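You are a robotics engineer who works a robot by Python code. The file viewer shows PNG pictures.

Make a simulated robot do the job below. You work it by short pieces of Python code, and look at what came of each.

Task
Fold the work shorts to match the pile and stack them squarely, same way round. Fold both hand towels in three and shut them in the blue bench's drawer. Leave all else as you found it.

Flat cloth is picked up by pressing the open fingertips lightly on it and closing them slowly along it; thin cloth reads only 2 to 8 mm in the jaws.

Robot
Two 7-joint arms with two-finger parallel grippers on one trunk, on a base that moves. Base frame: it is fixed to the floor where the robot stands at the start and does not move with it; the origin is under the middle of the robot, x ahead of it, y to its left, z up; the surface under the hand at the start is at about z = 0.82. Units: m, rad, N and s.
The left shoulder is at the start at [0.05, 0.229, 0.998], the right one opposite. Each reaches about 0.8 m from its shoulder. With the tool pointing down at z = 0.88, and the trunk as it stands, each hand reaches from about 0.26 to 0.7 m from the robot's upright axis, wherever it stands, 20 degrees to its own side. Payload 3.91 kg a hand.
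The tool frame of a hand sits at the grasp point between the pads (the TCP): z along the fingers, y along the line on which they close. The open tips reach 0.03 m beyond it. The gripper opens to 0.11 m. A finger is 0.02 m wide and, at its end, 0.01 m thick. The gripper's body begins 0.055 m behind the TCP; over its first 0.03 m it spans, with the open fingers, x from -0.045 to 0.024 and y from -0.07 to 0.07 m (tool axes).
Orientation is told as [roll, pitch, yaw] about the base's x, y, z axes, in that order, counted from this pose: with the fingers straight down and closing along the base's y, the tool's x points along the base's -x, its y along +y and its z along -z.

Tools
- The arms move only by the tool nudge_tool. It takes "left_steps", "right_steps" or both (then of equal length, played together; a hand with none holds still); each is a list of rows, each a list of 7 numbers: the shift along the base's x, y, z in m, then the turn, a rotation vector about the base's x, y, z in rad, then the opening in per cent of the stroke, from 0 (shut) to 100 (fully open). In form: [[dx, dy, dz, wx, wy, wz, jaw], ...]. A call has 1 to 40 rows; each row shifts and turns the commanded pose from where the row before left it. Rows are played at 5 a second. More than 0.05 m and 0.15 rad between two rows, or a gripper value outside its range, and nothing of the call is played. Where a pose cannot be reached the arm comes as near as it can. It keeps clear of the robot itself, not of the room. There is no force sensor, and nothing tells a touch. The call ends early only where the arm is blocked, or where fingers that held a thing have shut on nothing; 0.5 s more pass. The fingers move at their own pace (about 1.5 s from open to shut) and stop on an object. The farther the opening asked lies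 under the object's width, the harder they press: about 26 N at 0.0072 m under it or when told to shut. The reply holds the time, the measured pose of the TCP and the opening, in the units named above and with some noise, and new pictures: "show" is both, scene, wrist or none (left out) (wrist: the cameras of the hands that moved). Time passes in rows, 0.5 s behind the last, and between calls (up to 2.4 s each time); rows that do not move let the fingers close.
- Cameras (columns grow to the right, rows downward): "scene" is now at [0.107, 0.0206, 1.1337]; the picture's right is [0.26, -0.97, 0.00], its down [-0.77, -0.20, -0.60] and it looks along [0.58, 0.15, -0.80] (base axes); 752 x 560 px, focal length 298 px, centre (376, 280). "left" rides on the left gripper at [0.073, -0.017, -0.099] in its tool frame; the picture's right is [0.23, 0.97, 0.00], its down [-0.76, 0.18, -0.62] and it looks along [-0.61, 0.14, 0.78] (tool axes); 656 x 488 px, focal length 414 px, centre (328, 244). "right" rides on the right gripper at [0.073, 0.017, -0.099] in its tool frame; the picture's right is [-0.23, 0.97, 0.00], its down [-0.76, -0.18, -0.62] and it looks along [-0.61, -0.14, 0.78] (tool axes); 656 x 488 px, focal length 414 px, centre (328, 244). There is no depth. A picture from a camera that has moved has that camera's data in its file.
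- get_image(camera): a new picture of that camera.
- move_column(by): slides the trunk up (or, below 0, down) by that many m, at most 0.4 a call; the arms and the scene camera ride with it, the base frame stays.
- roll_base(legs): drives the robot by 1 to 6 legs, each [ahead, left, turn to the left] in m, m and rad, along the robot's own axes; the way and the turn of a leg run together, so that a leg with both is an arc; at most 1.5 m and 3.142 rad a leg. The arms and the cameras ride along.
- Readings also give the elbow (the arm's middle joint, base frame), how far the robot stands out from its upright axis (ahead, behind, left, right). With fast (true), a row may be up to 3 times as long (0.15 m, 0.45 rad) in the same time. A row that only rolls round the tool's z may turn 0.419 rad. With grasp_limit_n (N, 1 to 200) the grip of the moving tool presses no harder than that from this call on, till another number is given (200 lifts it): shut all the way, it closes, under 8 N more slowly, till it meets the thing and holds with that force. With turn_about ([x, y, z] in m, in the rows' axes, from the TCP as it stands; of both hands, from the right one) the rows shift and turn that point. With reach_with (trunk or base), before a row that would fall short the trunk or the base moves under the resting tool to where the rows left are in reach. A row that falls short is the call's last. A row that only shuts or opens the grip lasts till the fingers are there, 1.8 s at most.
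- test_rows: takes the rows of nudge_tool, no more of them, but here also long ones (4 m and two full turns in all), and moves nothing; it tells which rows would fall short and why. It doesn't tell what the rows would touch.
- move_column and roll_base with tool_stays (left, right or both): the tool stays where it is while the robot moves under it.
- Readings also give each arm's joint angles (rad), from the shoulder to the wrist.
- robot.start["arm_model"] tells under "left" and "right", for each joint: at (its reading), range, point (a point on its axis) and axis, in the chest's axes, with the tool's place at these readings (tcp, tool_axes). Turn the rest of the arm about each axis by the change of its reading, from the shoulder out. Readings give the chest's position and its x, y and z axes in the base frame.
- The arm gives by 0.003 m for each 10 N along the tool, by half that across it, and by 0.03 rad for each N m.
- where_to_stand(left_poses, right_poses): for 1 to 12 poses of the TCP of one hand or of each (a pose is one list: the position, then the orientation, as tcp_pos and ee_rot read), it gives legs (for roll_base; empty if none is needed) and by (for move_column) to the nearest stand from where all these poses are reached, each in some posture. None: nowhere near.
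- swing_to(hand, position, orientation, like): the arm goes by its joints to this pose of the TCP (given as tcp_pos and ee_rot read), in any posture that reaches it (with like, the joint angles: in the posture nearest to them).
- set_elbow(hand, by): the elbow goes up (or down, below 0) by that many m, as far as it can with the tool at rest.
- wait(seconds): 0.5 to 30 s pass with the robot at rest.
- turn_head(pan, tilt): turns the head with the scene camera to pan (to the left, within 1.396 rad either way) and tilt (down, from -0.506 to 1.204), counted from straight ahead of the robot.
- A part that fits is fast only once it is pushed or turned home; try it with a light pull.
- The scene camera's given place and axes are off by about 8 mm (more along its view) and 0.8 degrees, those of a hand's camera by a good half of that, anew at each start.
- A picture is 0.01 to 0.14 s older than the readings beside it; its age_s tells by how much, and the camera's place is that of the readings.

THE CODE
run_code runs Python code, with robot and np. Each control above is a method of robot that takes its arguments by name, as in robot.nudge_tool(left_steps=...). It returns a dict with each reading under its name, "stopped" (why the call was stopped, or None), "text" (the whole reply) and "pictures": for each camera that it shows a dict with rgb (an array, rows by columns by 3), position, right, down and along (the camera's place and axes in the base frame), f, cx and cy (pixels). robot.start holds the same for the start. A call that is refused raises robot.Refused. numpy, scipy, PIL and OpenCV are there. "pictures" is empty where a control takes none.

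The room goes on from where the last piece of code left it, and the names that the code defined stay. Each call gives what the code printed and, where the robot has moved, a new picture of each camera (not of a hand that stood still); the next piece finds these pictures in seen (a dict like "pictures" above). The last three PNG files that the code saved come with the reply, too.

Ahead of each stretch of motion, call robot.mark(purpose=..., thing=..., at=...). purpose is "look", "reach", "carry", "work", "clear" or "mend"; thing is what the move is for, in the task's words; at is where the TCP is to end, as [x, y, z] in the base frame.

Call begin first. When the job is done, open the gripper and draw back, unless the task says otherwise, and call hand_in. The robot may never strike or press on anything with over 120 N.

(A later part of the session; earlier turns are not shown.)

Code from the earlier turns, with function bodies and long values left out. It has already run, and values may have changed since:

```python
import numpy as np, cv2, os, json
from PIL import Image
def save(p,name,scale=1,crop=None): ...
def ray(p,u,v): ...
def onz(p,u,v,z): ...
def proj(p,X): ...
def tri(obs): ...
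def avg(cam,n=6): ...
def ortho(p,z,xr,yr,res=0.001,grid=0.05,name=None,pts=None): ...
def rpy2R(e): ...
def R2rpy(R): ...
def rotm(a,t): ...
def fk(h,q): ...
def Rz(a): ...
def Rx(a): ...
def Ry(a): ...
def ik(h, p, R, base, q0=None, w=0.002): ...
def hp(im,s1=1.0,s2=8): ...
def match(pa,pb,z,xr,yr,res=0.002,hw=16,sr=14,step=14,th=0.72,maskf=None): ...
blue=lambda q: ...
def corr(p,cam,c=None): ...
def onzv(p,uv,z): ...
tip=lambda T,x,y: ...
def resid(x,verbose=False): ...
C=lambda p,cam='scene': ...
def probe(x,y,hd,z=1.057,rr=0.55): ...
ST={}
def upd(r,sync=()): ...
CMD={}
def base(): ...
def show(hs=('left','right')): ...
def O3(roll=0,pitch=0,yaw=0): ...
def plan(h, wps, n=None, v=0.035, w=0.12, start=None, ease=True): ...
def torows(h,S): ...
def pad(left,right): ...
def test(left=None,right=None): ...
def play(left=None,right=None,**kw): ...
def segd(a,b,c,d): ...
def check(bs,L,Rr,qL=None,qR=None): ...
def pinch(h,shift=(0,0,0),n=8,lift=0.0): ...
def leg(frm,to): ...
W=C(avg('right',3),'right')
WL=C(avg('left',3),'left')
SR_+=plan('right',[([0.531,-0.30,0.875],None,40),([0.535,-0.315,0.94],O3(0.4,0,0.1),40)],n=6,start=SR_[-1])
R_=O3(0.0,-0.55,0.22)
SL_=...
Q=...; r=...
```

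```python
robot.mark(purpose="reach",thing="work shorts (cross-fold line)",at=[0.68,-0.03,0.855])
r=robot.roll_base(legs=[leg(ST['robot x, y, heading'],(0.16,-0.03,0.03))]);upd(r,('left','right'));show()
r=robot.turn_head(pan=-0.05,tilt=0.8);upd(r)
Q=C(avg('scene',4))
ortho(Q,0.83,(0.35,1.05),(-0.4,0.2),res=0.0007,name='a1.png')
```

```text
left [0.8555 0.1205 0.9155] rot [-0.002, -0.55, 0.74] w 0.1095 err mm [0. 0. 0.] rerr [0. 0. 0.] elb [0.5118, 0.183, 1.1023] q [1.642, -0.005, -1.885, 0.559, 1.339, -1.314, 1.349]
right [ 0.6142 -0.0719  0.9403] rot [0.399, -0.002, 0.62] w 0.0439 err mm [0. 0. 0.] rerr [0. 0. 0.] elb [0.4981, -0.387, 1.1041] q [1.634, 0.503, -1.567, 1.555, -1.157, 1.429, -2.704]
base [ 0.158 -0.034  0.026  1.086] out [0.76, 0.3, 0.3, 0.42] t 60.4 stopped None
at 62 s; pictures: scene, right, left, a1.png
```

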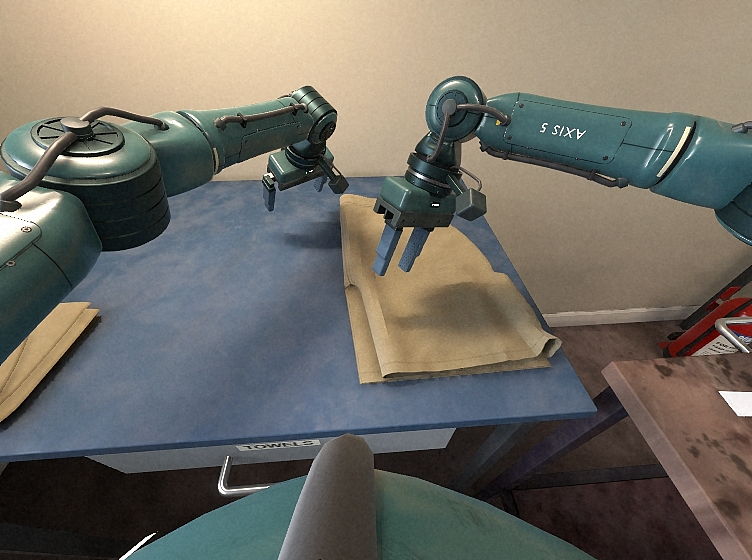

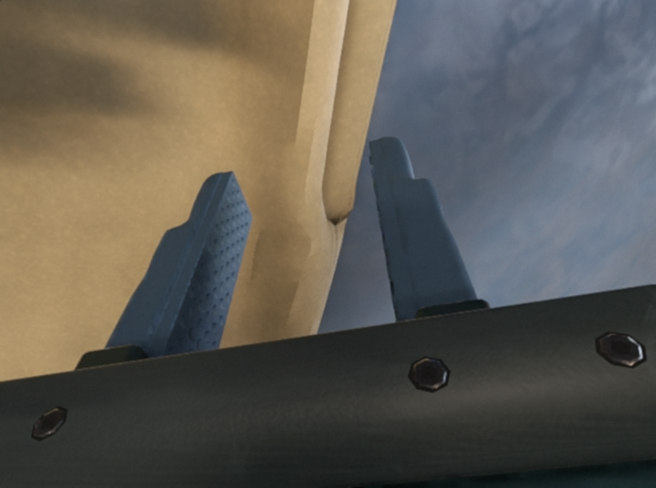

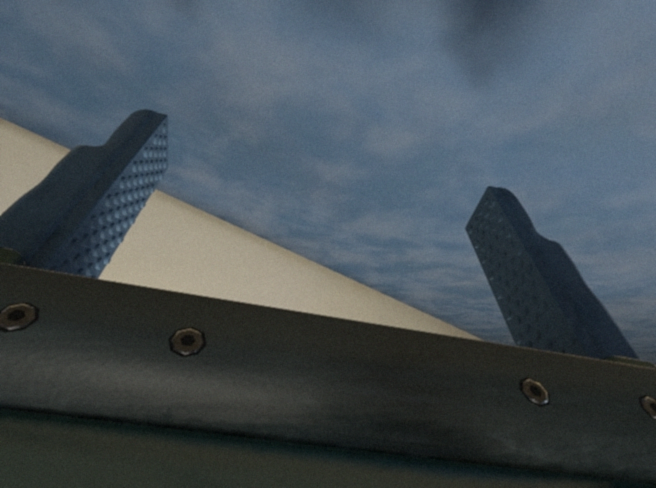

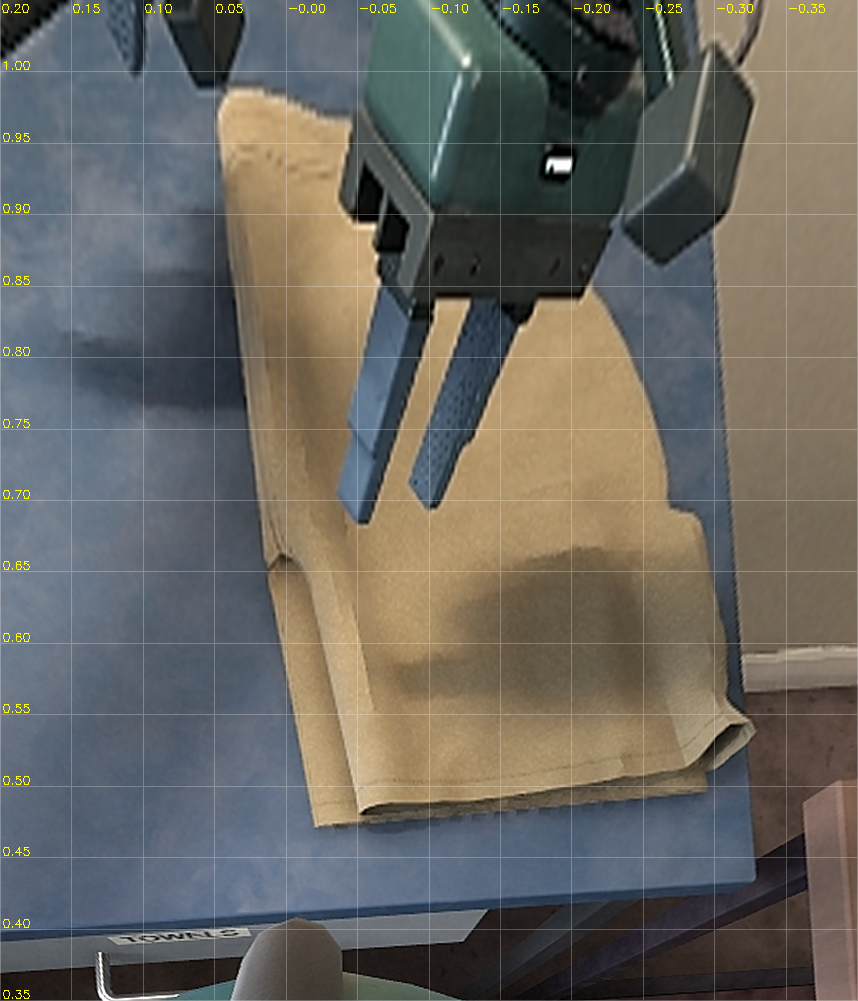

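```python
Rg=O3(0,0,-1.475)
GL=np.array([0.682,-0.030,0.853]);GR=np.array([0.701,-0.224,0.853])
up=lambda d:np.array([0,0,d])
SR_=plan('right',[([0.67,-0.2,0.935],O3(0.1,0,-0.7),60),(GR+up(0.05),Rg,60)],n=21,w=0.12)
SL_=plan('left',[([0.73,0.06,0.95],O3(0,-0.12,-0.6),70),(GL+up(0.05),Rg,60)],n=21,w=0.12)
for z in (0.03,0.015,0.006,0.0,0.0):
    SR_.append([GR+up(z),Rg,60]);SL_.append([GL+up(z),Rg,60])
r=test(SL_,SR_)
if 'every row' in r['text']:
    robot.mark(purpose="reach",thing="work shorts (cross-fold line)",at=list(GL))
    r=play(SL_,SR_);show()
```

```text
TEST 26 every row is in reach
left [ 0.6822 -0.03    0.8561] rot [0.003, -0.004, -1.477] w 0.065 err mm [0.2 0.  3.1] rerr [-0.004 -0.003 -0.002] elb [0.5122, 0.2152, 1.085] q [1.576, 0.099, -1.721, 1.159, 1.634, -1.433, -0.447]
right [ 0.7006 -0.2233  0.8545] rot [0.002, 0.002, -1.475] w 0.066 err mm [-0.4  0.7  1.5] rerr [ 0.002 -0.002 -0.   ] elb [0.4811, -0.4178, 1.1081] q [1.677, 0.616, -1.874, 1.41, -1.443, 1.344, -0.874]
base [ 0.157 -0.034  0.026  1.086] out [0.6, 0.3, 0.31, 0.46] t 67.5 stopped None
at 68 s; pictures: scene, right, left
```

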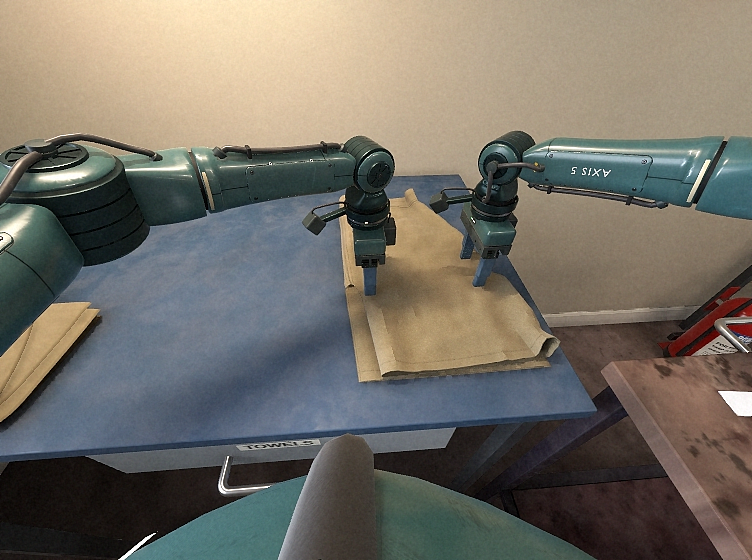

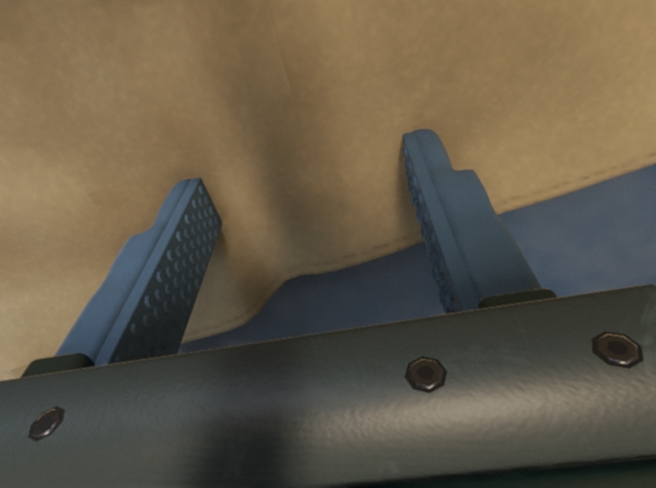

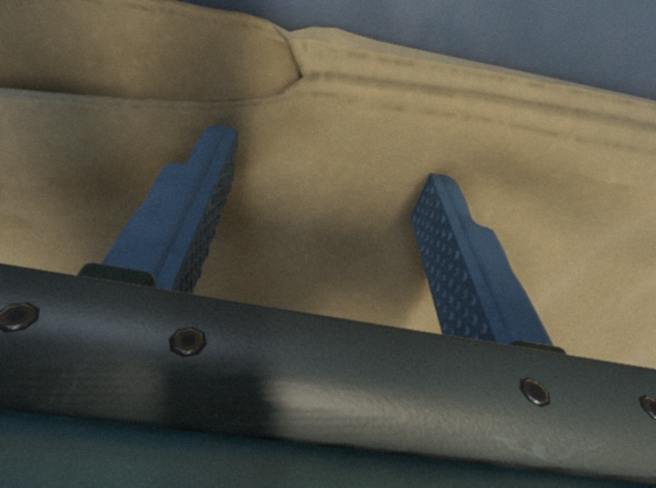

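```python
robot.mark(purpose="work",thing="work shorts (pinch the cross-fold line)",at=list(GL))
CMDr=CMD['right']
SL_=pinch('left',n=10);SR_=pinch('right',n=10)
for s_ in SR_: s_[0]=GR+up(-0.001)
r=play(SL_,SR_);show()
Q=C(avg('scene',4));save(Q,'a1.png',4,(300,170,590,400))
```

```text
STOPPED t: 70.9
left_tcp_pos: [0.6828, -0.0307, 0.8574]
left_ee_rot: [0.002, -0.002, -1.478]
left_width: 0.0182
left_joint angles: [1.576, 0.096, -1.716, 1.154, 1.635, -1.438, -0.452]
left_elbow: [0.5121, 0.214, 1.0848]
right_tcp_pos: [0.7015, -0.2229, 0.8545]
right_ee_rot: [0.0, 0.005, -1.473]
right_width: 0.0179
right_joint angles: [1.676, 0.614, -1.871, 1.403, -1.44, 1.346, -0.881]
right_elbow: [0.4811, -0.4178, 1.1081]
left joints allow a turn about the tool's z of: [2.443, -3.491]
right joints allow a turn about the tool's z of: [3.84, -2.094]
trunk travel left (down, up): [-0.306, 0.197]
robot x, y, heading: [0.1577, -0.0349, 0.026]
stands out: [0.6, 0.3, 0.31, 0.46]
chest position: [0.1575, -0.034, 1.0861]
chest axes: [[0.9997, 0.0258, 0.0007], [-0.0258, 0.9997, -0.0001], [-0.0007, 0.0001, 1.0]]
head pan, tilt: [-0.051, 0.799]
stopped in row 7 (left hand): the held thing left the tool; the commanded pose is now the measured one
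left [ 0.6828 -0.0307  0.8574] rot [0.002, -0.002, -1.478] w 0.0182 err mm [0. 0. 0.] rerr [0. 0. 0.] elb [0.5121, 0.214, 1.0848] q [1.576, 0.096, -1.716, 1.154, 1.635, -1.438, -0.452]
right [ 0.7015 -0.2229  0.8545] rot [0.0, 0.005, -1.473] w 0.0179 err mm [0. 0. 0.] rerr [0. 0. 0.] elb [0.4811, -0.4178, 1.1081] q [1.676, 0.614, -1.871, 1.403, -1.44, 1.346, -0.881]
base [ 0.158 -0.034  0.026  1.086] out [0.6, 0.3, 0.31, 0.46] t 70.9 stopped stopped in row 7 (left hand): the held thing left the tool; the commanded pose is now the measured one
at 71 s; pictures: scene, right, left, a1.png
```

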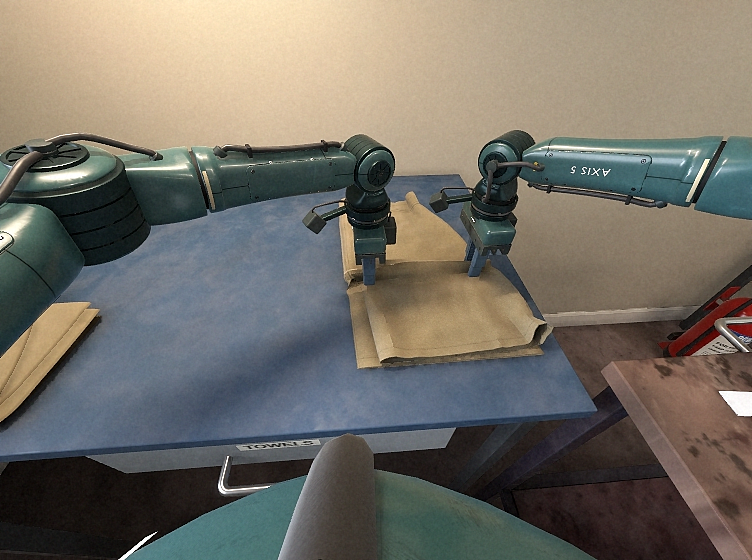

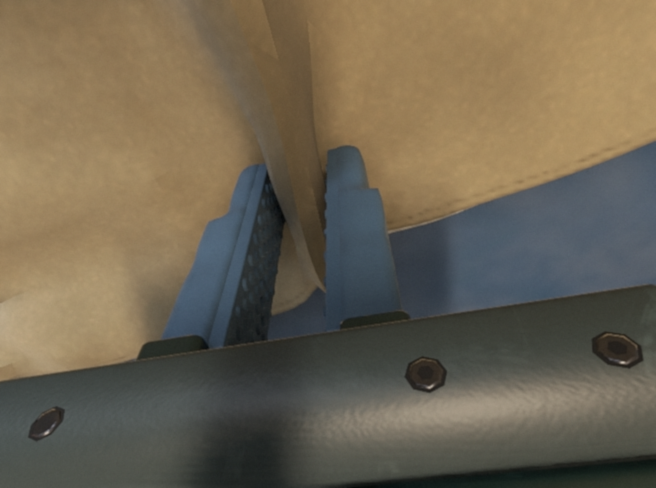

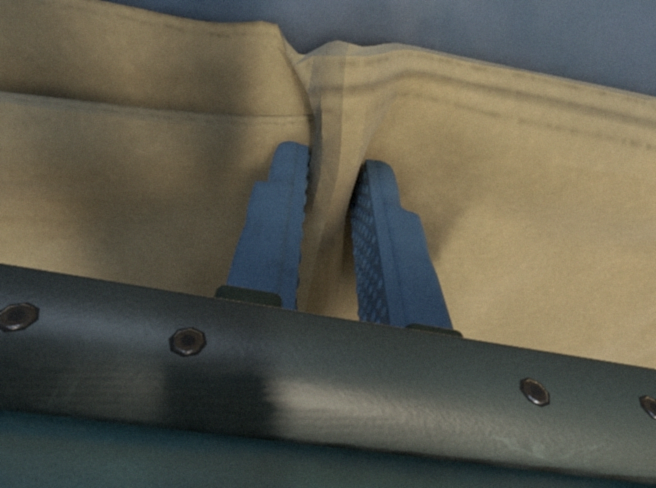

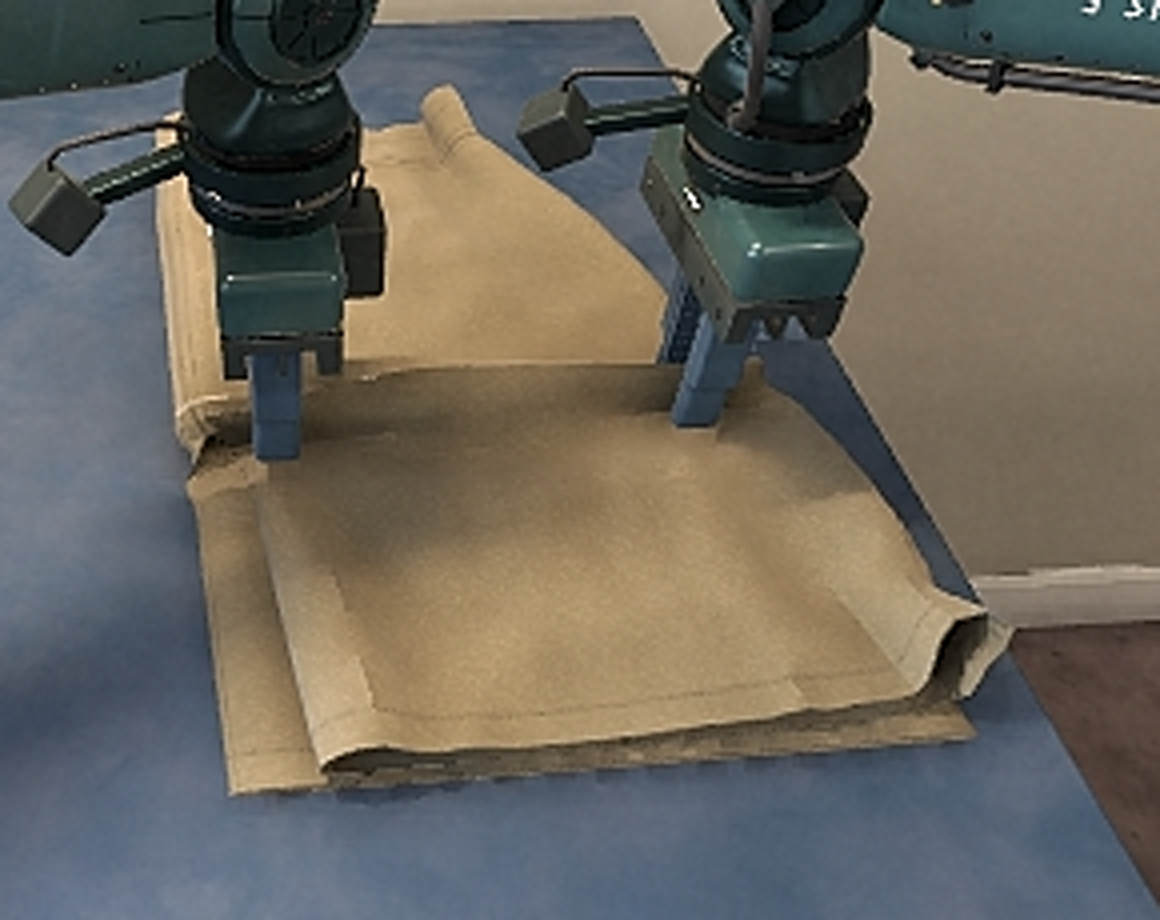

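```python
SL_=[[GL+up(0.002),Rg,j] for j in (10,4,0,0)];SR_=[[GR,Rg,j] for j in (10,4,0,0)]
r=play(SL_,SR_);show()
```

```text
left [ 0.682  -0.0305  0.8571] rot [0.0, 0.002, -1.48] w 0.0086 err mm [ 0.  -0.5  2.1] rerr [ 0.002  0.    -0.005] elb [0.5121, 0.214, 1.0848] q [1.574, 0.094, -1.716, 1.154, 1.634, -1.442, -0.45]
right [ 0.7008 -0.2238  0.8543] rot [0.003, 0.0, -1.471] w 0.0117 err mm [-0.2  0.2  1.3] rerr [ 0.    -0.003  0.004] elb [0.4811, -0.419, 1.1081] q [1.676, 0.618, -1.874, 1.412, -1.447, 1.344, -0.878]
base [ 0.157 -0.034  0.026  1.086] out [0.6, 0.3, 0.3, 0.46] t 72.4 stopped None
at 72 s; pictures: scene, right, left
```

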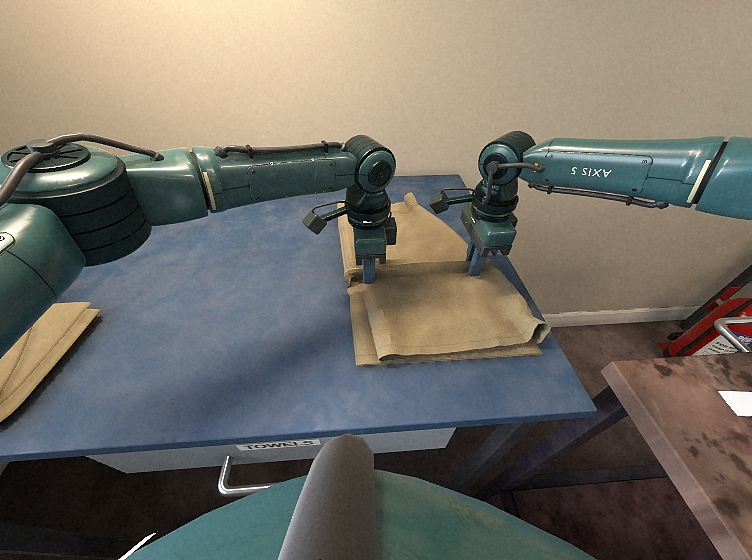

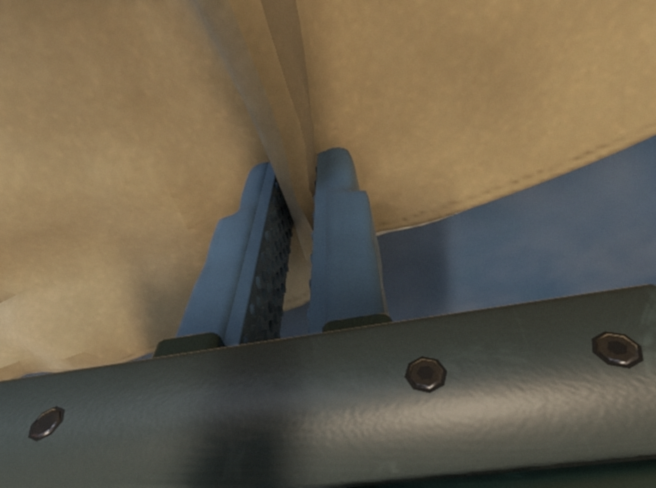

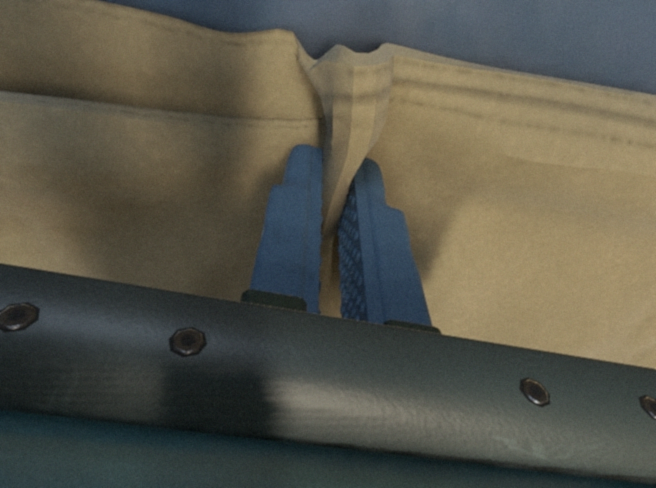

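```python
robot.mark(purpose="carry",thing="work shorts",at=[0.68,-0.03,0.95])
SL_=plan('left',[(GL+up(0.09),Rg,0)],n=7);SR_=plan('right',[(GR+up(0.09),Rg,0)],n=7)
r=play(SL_,SR_);show()
Q=C(avg('scene',4));save(Q,'a1.png',4,(300,150,590,400))
```

```text
left [ 0.6821 -0.03    0.9415] rot [-0.003, 0.005, -1.48] w 0.0086 err mm [ 0.1  0.  -1.5] rerr [ 0.005  0.003 -0.005] elb [0.5092, 0.215, 1.127] q [1.709, 0.098, -1.641, 1.15, 1.719, -1.581, -0.457]
right [ 0.7007 -0.2243  0.9425] rot [0.002, -0.003, -1.471] w 0.0109 err mm [-0.3 -0.3 -0.5] rerr [-0.003 -0.002  0.004] elb [0.4739, -0.4208, 1.145] q [1.813, 0.627, -1.803, 1.412, -1.367, 1.517, -0.888]
base [ 0.158 -0.034  0.026  1.086] out [0.6, 0.3, 0.3, 0.46] t 74.3 stopped None
at 74 s; pictures: scene, right, left, a1.png
```

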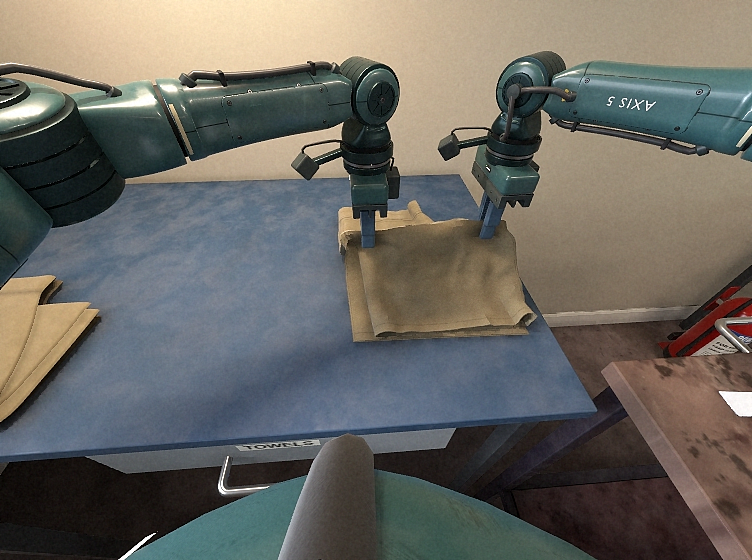

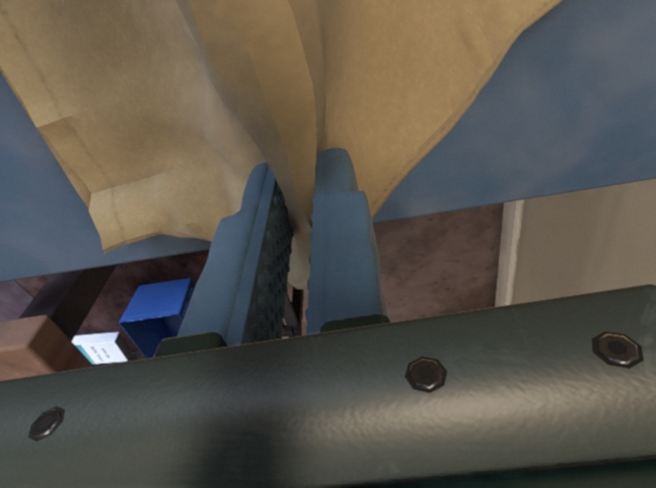

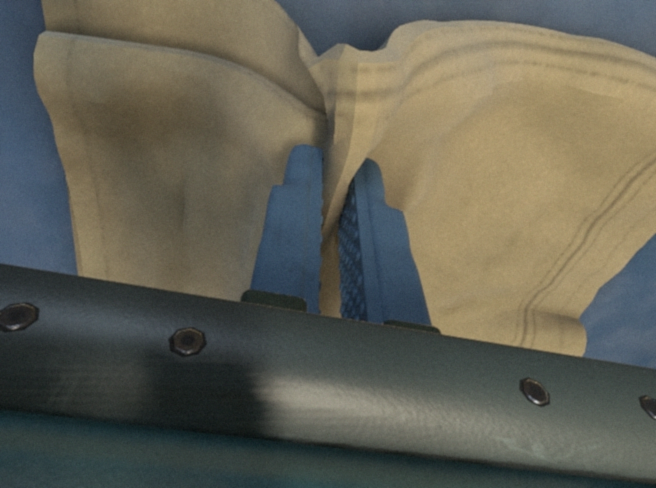

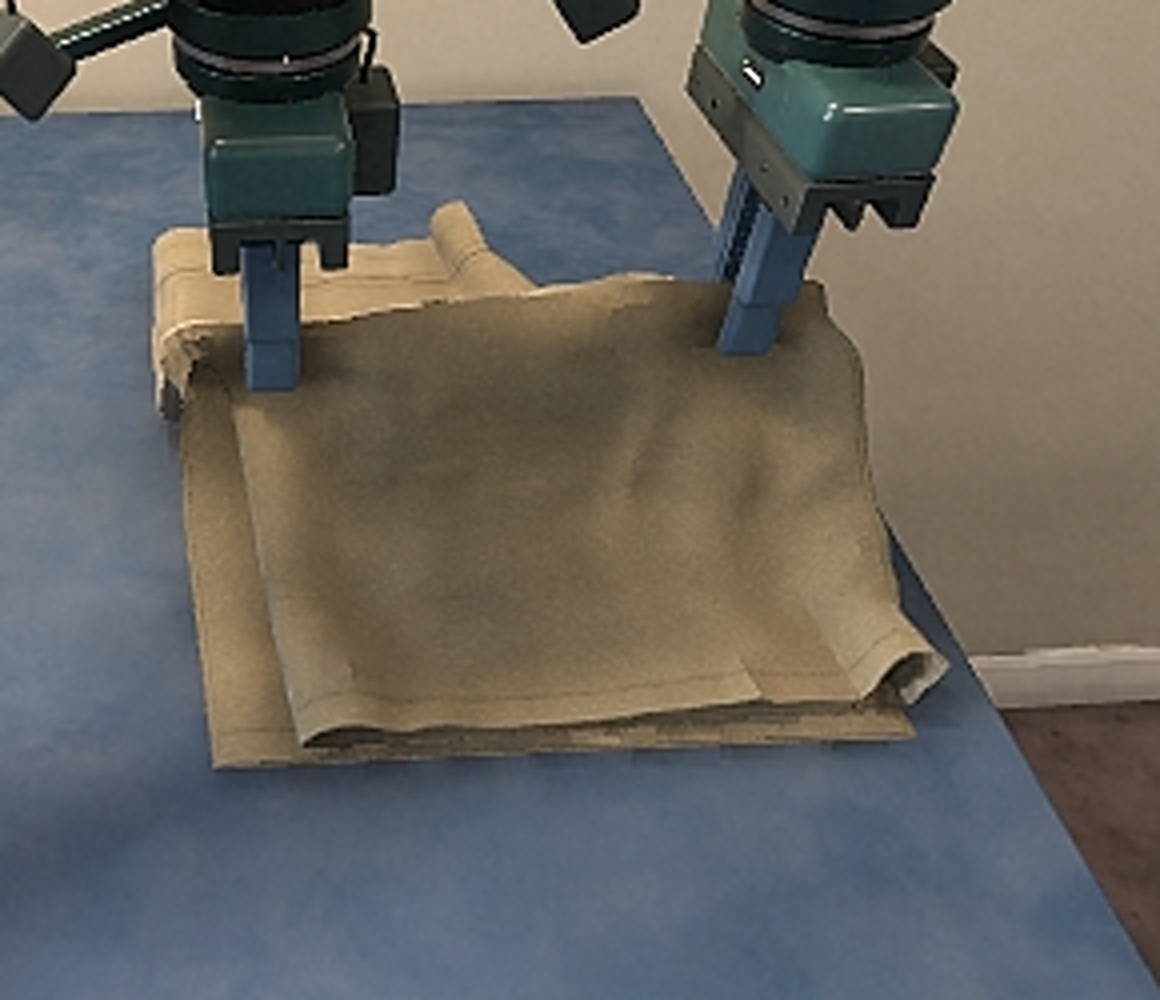

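```python
def Rlay(t,yaw=0.07): return Rz(yaw)@Ry(-t)@O3(0,0,-np.pi/2)
for bs in ((0.13,0.215,0.55,1.2),(0.14,0.215,0.6,1.18)):
    print(bs);q=(ST['left_joint angles'],ST['right_joint angles'])
    q=check(bs,([0.67,0.675,1.14],Rlay(0.7)),([0.685,0.481,1.14],Rlay(0.7)),*q)
    q=check(bs,([0.55,0.668,1.0],Rlay(0.8)),([0.565,0.474,1.0],Rlay(0.8)),*q)
    q=check(bs,([0.405,0.66,0.88],Rlay(1.0)),([0.42,0.466,0.88],Rlay(1.0)),*q)
    q=check(bs,([0.35,0.657,0.90],Rlay(1.0)),([0.365,0.463,0.90],Rlay(1.0)),*q)
robot.mark(purpose="carry",thing="work shorts",at=[0.68,-0.03,1.17])
SL_=plan('left',[(GL+up(0.21),Rg,0)],n=7);SR_=plan('right',[(GR+up(0.21),Rg,0)],n=7)
r=play(SL_,SR_)
r=robot.move_column(by=0.105);upd(r,('left','right'));show()
Q=C(avg('scene',4));save(Q,'a1.png',3,(280,100,620,440))
```

```text
(0.13, 0.215, 0.55, 1.2)
  left err 0.0 q [ 1.72  0.39 -1.55  1.02  1.53 -1.02 -1.39] elb [0.25 0.67 1.24] S-W 0.552
  right err 0.0 q [ 1.94  0.16 -1.85  1.29 -1.86  1.47  0.04] elb [0.56 0.17 1.31] S-W 0.512
  min dist 0.195
  left err 0.0001 q [ 1.41  0.84 -1.57  1.72  1.03 -0.75 -0.97] elb [0.13 0.74 1.17] S-W 0.429
  right err 0.0 q [ 1.76  0.03 -1.99  1.64 -2.1   1.57  0.6 ] elb [0.55 0.21 1.25] S-W 0.445
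  min dist 0.195
  left err 0.0001 q [ 0.61  1.19 -1.23  2.01  0.09 -0.41 -0.48] elb [-0.02  0.72  1.1 ] S-W 0.36
  right err 0.0 q [ 1.39 -0.36 -2.17  1.55 -2.31  1.87  0.99] elb [0.46 0.3  1.14] S-W 0.464
  min dist 0.195
  left err 0.0 q [ 0.48  1.39 -1.17  2.17 -0.09 -0.37 -0.29] elb [-0.07  0.72  1.14] S-W 0.319
  right err 0.0201 q [ 1.35 -0.36 -2.06  1.65 -2.34  1.97  1.  ] elb [0.46 0.3  1.13] S-W 0.443
  min dist 0.195
(0.14, 0.215, 0.6, 1.18)
  left err 0.0 q [ 1.74  0.32 -1.53  0.97  1.55 -1.05 -1.42] elb [0.25 0.66 1.23] S-W 0.558
  right err 0.0 q [ 1.99  0.23 -1.84  1.36 -1.84  1.53  0.06] elb [0.57 0.17 1.3 ] S-W 0.5
  min dist 0.195
  left err 0.0001 q [ 1.45  0.8  -1.56  1.71  1.08 -0.79 -1.01] elb [0.12 0.73 1.15] S-W 0.43
  right err 0.0 q [ 1.8   0.08 -1.96  1.71 -2.06  1.63  0.63] elb [0.56 0.22 1.24] S-W 0.43
  min dist 0.195
  left err 0.0001 q [ 0.73  1.19 -1.3   2.05  0.22 -0.42 -0.58] elb [-0.03  0.72  1.08] S-W 0.351
  right err 0.0 q [ 1.47 -0.35 -2.16  1.62 -2.22  1.9   1.06] elb [0.48 0.31 1.14] S-W 0.449
  min dist 0.195
  left err 0.0 q [ 0.64  1.39 -1.26  2.21  0.09 -0.37 -0.44] elb [-0.08  0.71  1.12] S-W 0.31
  right err 0.0221 q [ 1.46 -0.36 -2.05  1.72 -2.2   1.97  1.08] elb [0.47 0.32 1.14] S-W 0.429
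  min dist 0.195
left [ 0.6824 -0.0299  1.1653] rot [-0.005, 0.003, -1.473] w 0.0086 err mm [0. 0. 0.] rerr [0. 0. 0.] elb [0.4969, 0.1959, 1.29] q [1.894, 0.04, -1.55, 0.986, 1.826, -1.778, -0.524]
right [ 0.7019 -0.2241  1.1656] rot [0.001, 0.003, -1.478] w 0.0109 err mm [0. 0. 0.] rerr [0. 0. 0.] elb [0.467, -0.4049, 1.2999] q [1.993, 0.567, -1.738, 1.265, -1.25, 1.733, -0.942]
base [ 0.158 -0.034  0.026  1.191] out [0.6, 0.3, 0.3, 0.45] t 78.1 stopped None
at 78 s; pictures: scene, right, left, a1.png
```

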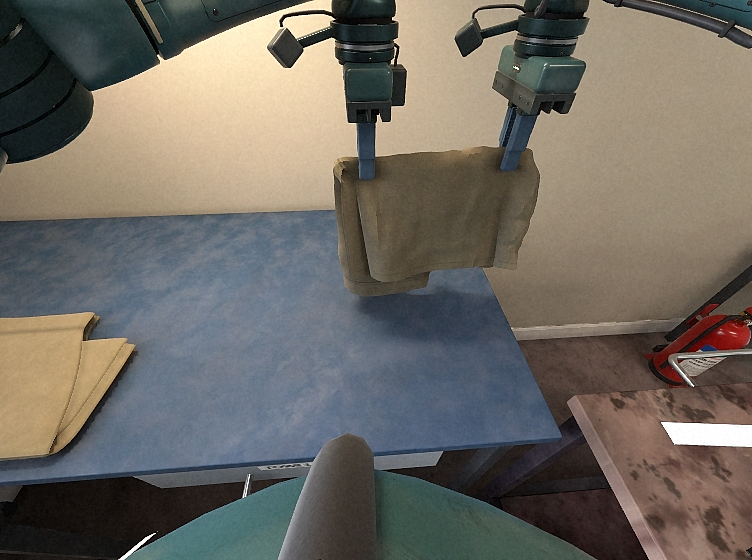

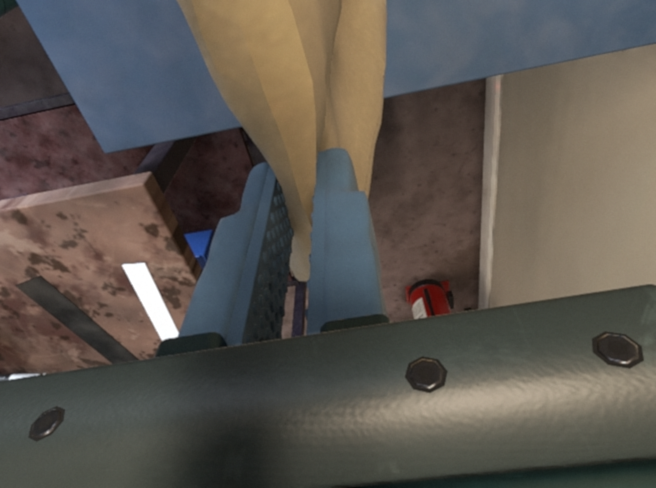

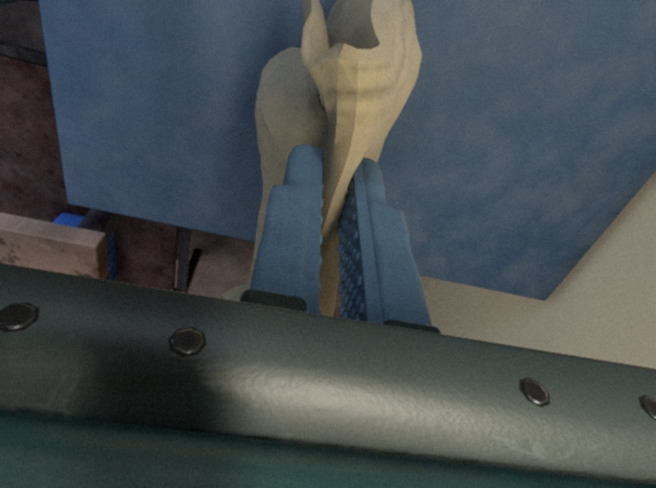

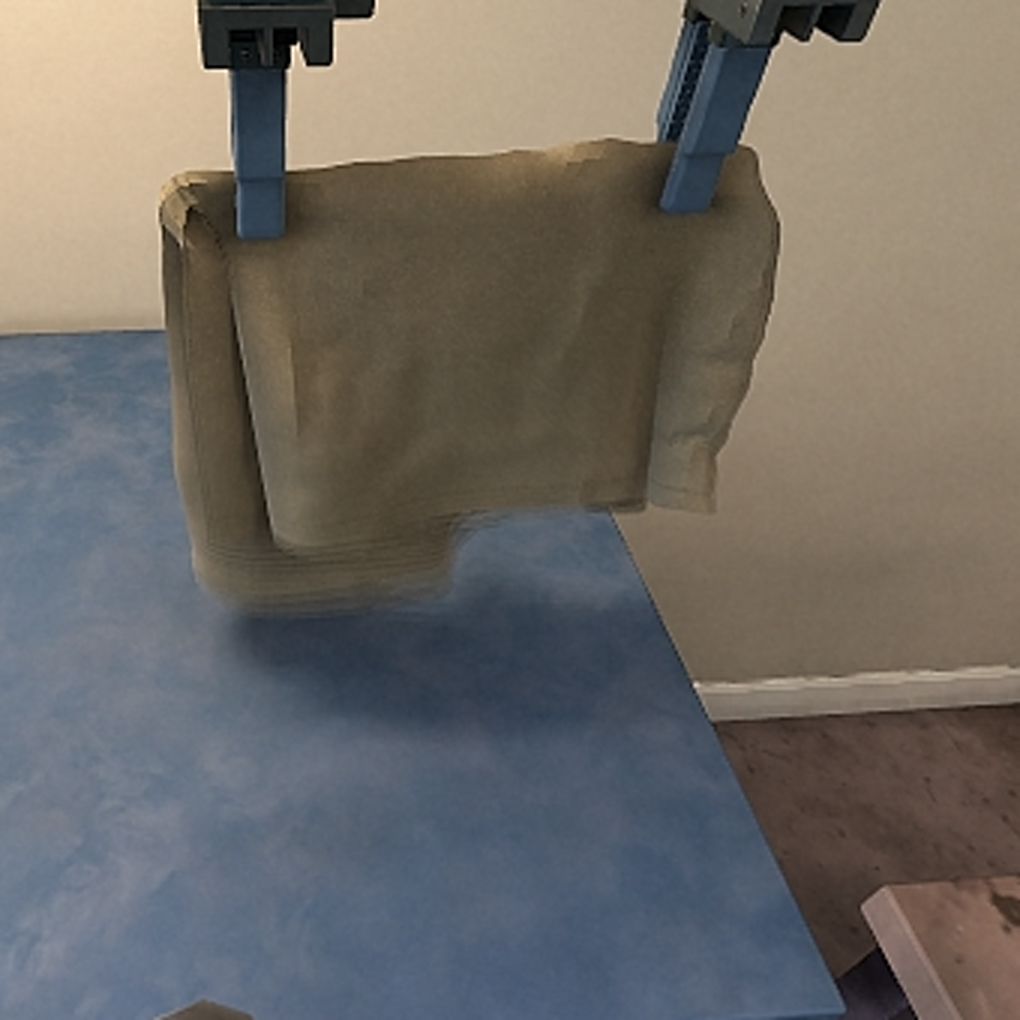

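```python
robot.mark(purpose="carry",thing="work shorts",at=[0.55,0.53,1.165])
w1=(0.135,0.10,0.22);w2=(0.125,0.215,0.63)
r=robot.roll_base(legs=[leg(ST['robot x, y, heading'],w1),leg(w1,w2)]);upd(r,('left','right'));show()
r=robot.turn_head(pan=0.15,tilt=0.8);upd(r)
Q=C(avg('scene',4))
PILE=[(0.392,0.705),(0.657,0.722),(0.67,0.535),(0.412,0.432),(0.61,0.435),(0.603,0.417)]
ortho(Q,0.845,(0.3,0.9),(0.25,0.9),res=0.0007,name='a1.png',pts=PILE)
```

```text
left [0.6014 0.4093 1.166 ] rot [-0.004, 0.004, -1.019] w 0.0083 err mm [0. 0. 0.] rerr [0. 0. 0.] elb [0.3351, 0.531, 1.2901] q [1.894, 0.04, -1.55, 0.984, 1.826, -1.78, -0.525]
right [0.7042 0.2436 1.1664] rot [0.004, 0.006, -1.023] w 0.0083 err mm [0. 0. 0.] rerr [0. 0. 0.] elb [0.5739, -0.0229, 1.3001] q [1.995, 0.567, -1.737, 1.267, -1.248, 1.735, -0.941]
base [0.133 0.175 0.484 1.191] out [0.6, 0.3, 0.3, 0.45] t 86.3 stopped stopped in leg 2: the robot was blocked; the commanded pose is now the measured one
at 88 s; pictures: scene, right, left, a1.png
```

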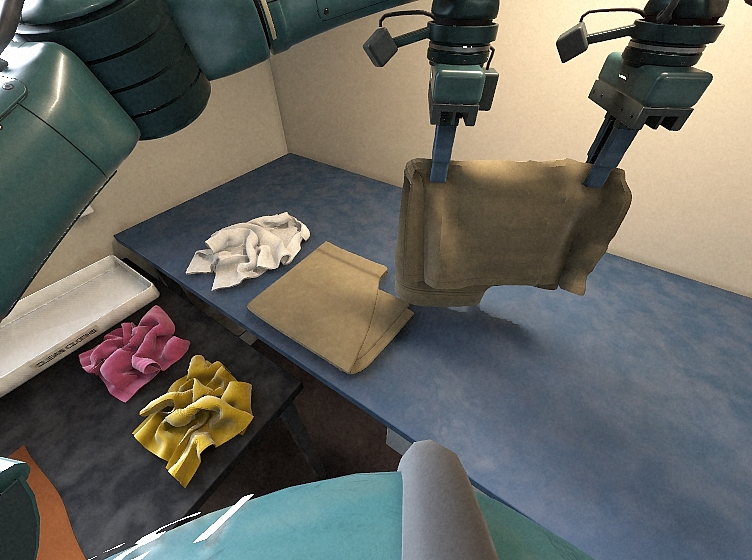

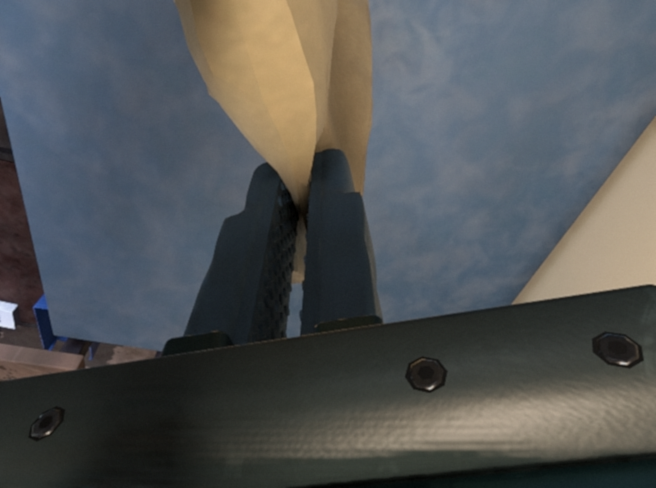

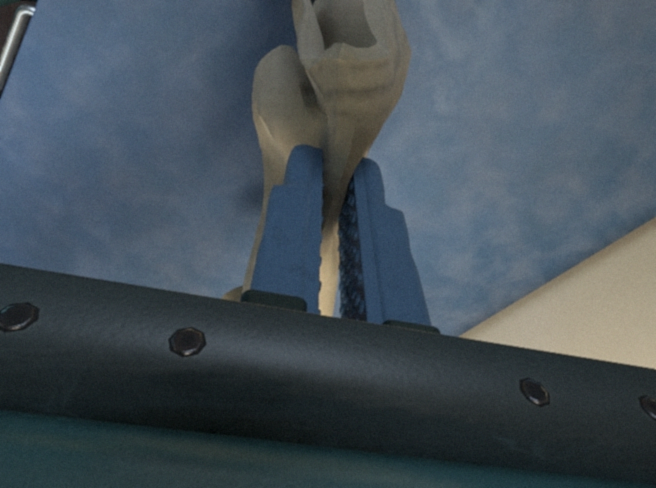

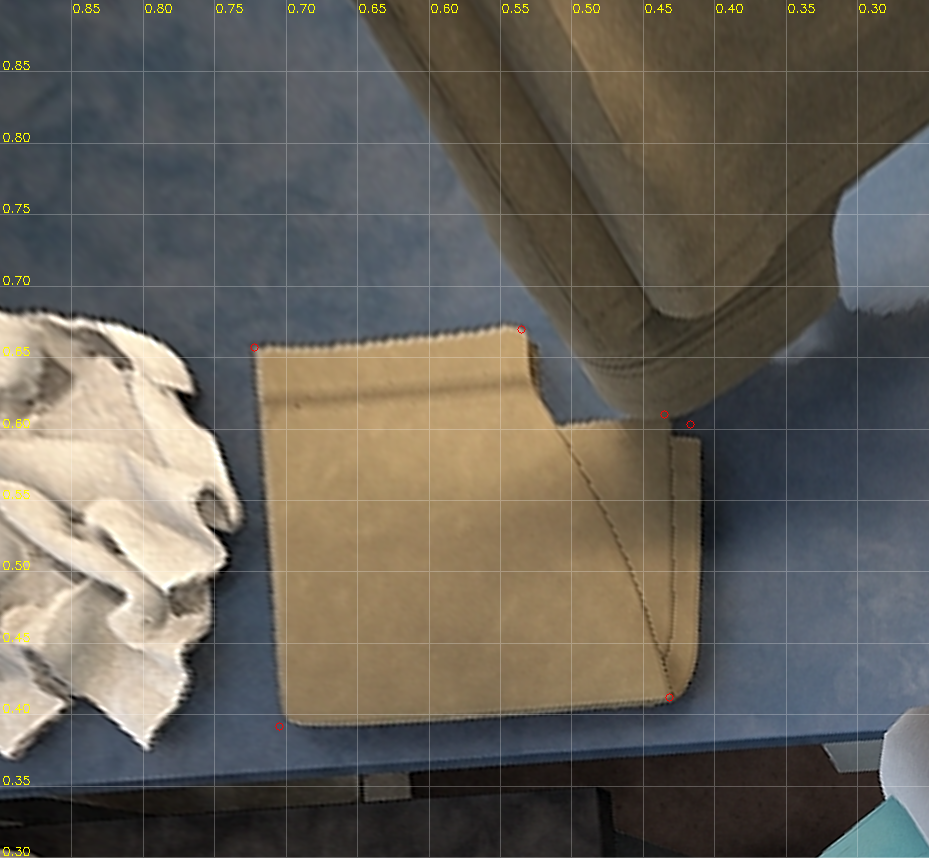

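```python
show()
g=robot.get_image(camera='scene');Q1=C(g['pictures']['scene'] if 'pictures' in g else g)
save(Q1,'a1.png',4,(370,120,660,340))
# picture laid on the hanging plane
pL=np.array(ST['left_tcp_pos']);pR=np.array(ST['right_tcp_pos']);e=(pR-pL);dG=np.linalg.norm(e);e/=dG
ss=np.arange(-0.1,0.32,0.0005);zz=np.arange(1.2,0.82,-0.0005)
Z,S_=np.meshgrid(zz,ss,indexing='ij')
Wp=np.stack([pL[0]+S_*e[0],pL[1]+S_*e[1],Z],-1);uv=proj(Q1,Wp).astype(np.float32)
im=cv2.remap(np.ascontiguousarray(Q1['rgb']),uv[...,0],uv[...,1],cv2.INTER_CUBIC)
for z in np.arange(0.85,1.2,0.05):
    r_=int((1.2-z)/0.0005);cv2.line(im,(0,r_),(im.shape[1],r_),(255,255,255),1);cv2.putText(im,'%.2f'%z,(2,r_-2),0,0.4,(255,255,0),1)
for s_ in np.arange(-0.05,0.32,0.05):
    c_=int((s_+0.1)/0.0005);cv2.line(im,(c_,0),(c_,im.shape[0]),(255,255,255),1);cv2.putText(im,'%.2f'%s_,(c_+2,12),0,0.4,(255,255,0),1)
Image.fromarray(im).save('a2.png');print(dG)
for bs in (base(),(0.133,0.175,0.484,1.15)):
    print(bs);q=(ST['left_joint angles'],ST['right_joint angles'])
    q=check(bs,([0.66,0.675,1.14],Rlay(0.75)),([0.675,0.481,1.14],Rlay(0.75)),*q)
    q=check(bs,([0.55,0.668,1.0],Rlay(0.75)),([0.565,0.474,1.0],Rlay(0.75)),*q)
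    q=check(bs,([0.41,0.66,0.88],Rlay(0.75)),([0.425,0.466,0.88],Rlay(0.75)),*q)
    q=check(bs,([0.41,0.66,0.88],Rlay(0.5)),([0.425,0.466,0.88],Rlay(0.5)),*q)
```

```text
left [0.6014 0.4093 1.166 ] rot [-0.004, 0.004, -1.019] w 0.0083 err mm [0. 0. 0.] rerr [0. 0. 0.] elb [0.3351, 0.531, 1.2901] q [1.894, 0.04, -1.55, 0.984, 1.826, -1.78, -0.525]
right [0.7042 0.2436 1.1665] rot [0.004, 0.006, -1.023] w 0.0083 err mm [0.  0.  0.1] rerr [0. 0. 0.] elb [0.5739, -0.0229, 1.3001] q [1.995, 0.567, -1.737, 1.267, -1.248, 1.733, -0.941]
base [0.133 0.175 0.484 1.191] out [0.6, 0.3, 0.3, 0.45] t 87.6 stopped None
0.1949989230739493
(0.1329, 0.175, 0.484, 1.1914)
  left err 0.0 q [ 1.71  0.59 -1.52  1.12  1.52 -0.99 -1.42] elb [0.23 0.66 1.23] S-W 0.538
  right err 0.0 q [ 1.95 -0.1  -1.9   1.03 -1.81  1.42 -0.02] elb [0.51 0.17 1.3 ] S-W 0.551
  min dist 0.195
  left err 0.0 q [ 1.47  0.97 -1.61  1.67  1.21 -0.76 -1.14] elb [0.13 0.71 1.17] S-W 0.438
  right err 0.0 q [ 1.8  -0.17 -2.    1.38 -1.96  1.45  0.47] elb [0.51 0.2  1.25] S-W 0.496
  min dist 0.195
  left err 0.0001 q [ 1.14  1.3  -1.67  1.98  0.74 -0.48 -0.87] elb [0.01 0.7  1.15] S-W 0.369
  right err 0.0 q [ 1.37 -0.36 -1.98  1.4  -2.28  1.71  0.73] elb [0.47 0.24 1.13] S-W 0.493
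  min dist 0.195
  left err 0.0 q [ 1.25  1.22 -1.68  1.92  1.09 -0.77 -1.11] elb [0.04 0.71 1.15] S-W 0.383
  right err 0.0 q [ 1.36 -0.26 -1.85  1.42 -2.16  1.61  0.62] elb [0.49 0.22 1.12] S-W 0.489
  min dist 0.195
(0.133, 0.175, 0.484, 1.15)
  left err 0.0 q [ 1.77  0.56 -1.49  1.06  1.55 -1.07 -1.46] elb [0.24 0.66 1.21] S-W 0.546
  right err 0.0 q [ 2.02 -0.12 -1.89  0.97 -1.75  1.45 -0.09] elb [0.5  0.17 1.28] S-W 0.559
  min dist 0.195
  left err 0.0 q [ 1.55  0.98 -1.58  1.69  1.29 -0.84 -1.17] elb [0.12 0.71 1.15] S-W 0.435
  right err 0.0 q [ 1.9  -0.16 -1.98  1.39 -1.87  1.47  0.43] elb [0.51 0.19 1.24] S-W 0.494
  min dist 0.195
  left err 0.0 q [ 1.28  1.36 -1.71  2.05  0.89 -0.55 -0.96] elb [0.   0.7  1.12] S-W 0.352
  right err 0.0 q [ 1.51 -0.36 -1.95  1.47 -2.16  1.72  0.75] elb [0.47 0.24 1.12] S-W 0.48
  min dist 0.195
  left err 0.0 q [ 1.38  1.26 -1.69  1.98  1.18 -0.85 -1.14] elb [0.03 0.71 1.13] S-W 0.369
  right err 0.0 q [ 1.48 -0.26 -1.83  1.48 -2.05  1.62  0.63] elb [0.5  0.22 1.12] S-W 0.478
  min dist 0.195
at 90 s; pictures: a1.png, a2.png
```

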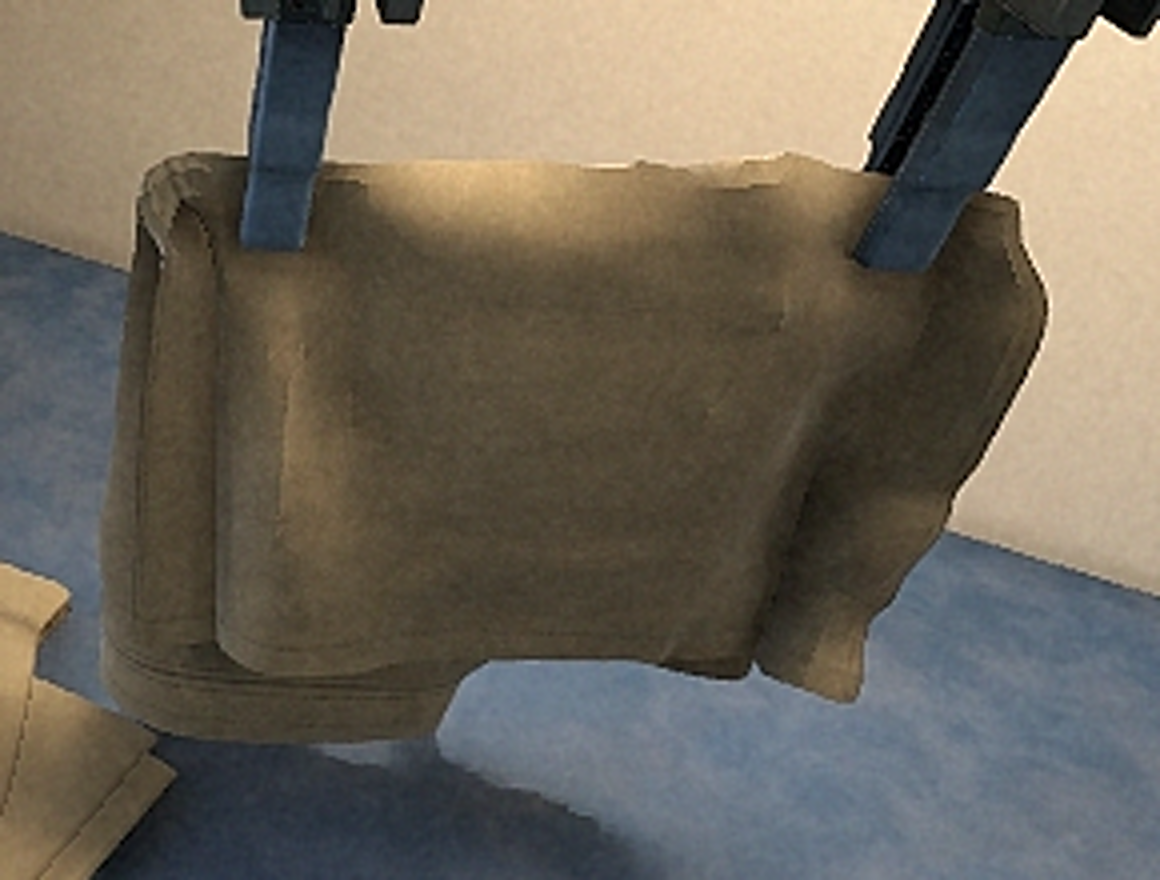

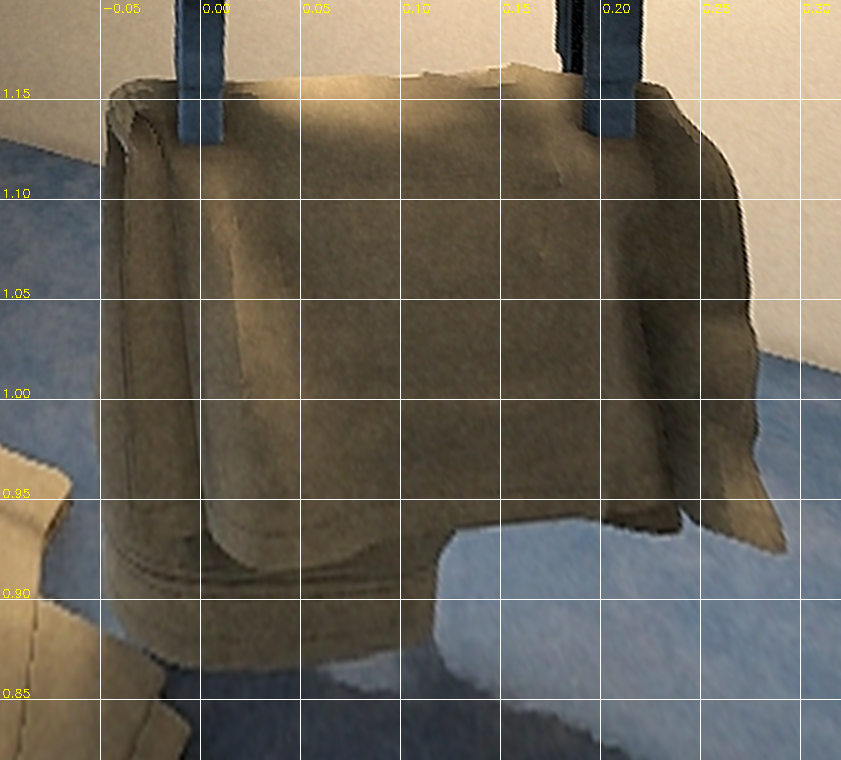

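```python
def pair(SL,d=0.195):
    # right hand rigidly beside the left one
    out=[]
    for p,R,j in SL:
        ex=-R[:,0].copy();ex[2]=0;ex/=np.linalg.norm(ex)
        out.append([p+d*ex,R,j])
    return out
yl=lambda x:0.661+(x-0.40)*0.062
SL_=plan('left',[([0.66,0.56,1.168],Rlay(0.4,0.28),0),([0.70,yl(0.70),1.15],Rlay(0.7),0)],n=17)
SR_=pair(SL_)
print(np.round(SR_[0][0]-CMD['right'][0],4))
r=test(SL_,SR_)
if 'every row' in r['text']:
    robot.mark(purpose="carry",thing="work shorts (to the pile)",at=[0.70,0.68,1.15])
    r=play(SL_,SR_);show()
    g=robot.get_image(camera='scene');Q1=C(g['pictures']['scene'] if 'pictures' in g else g)
    save(Q1,'a1.png',4,(200,100,490,390))
```

```text
[0.0008 0.0094 0.    ]
TEST 17 every row is in reach
left [0.7002 0.6797 1.1494] rot [0.696, 0.0, -1.501] w 0.0081 err mm [ 0.2  0.1 -0.6] rerr [-0.     0.004 -0.   ] elb [0.2891, 0.618, 1.234] q [1.703, 0.363, -1.442, 0.73, 1.555, -1.084, -1.62]
right [0.7139 0.4854 1.1492] rot [0.696, -0.004, -1.501] w 0.0075 err mm [ 0.3  0.3 -0.8] rerr [-0.004  0.004 -0.   ] elb [0.5058, 0.189, 1.2869] q [1.913, -0.162, -1.904, 0.756, -1.737, 1.379, -0.232]
base [0.133 0.175 0.484 1.192] out [0.77, 0.3, 0.38, 0.3] t 93.6 stopped None
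at 94 s; pictures: scene, right, left, a1.png
```

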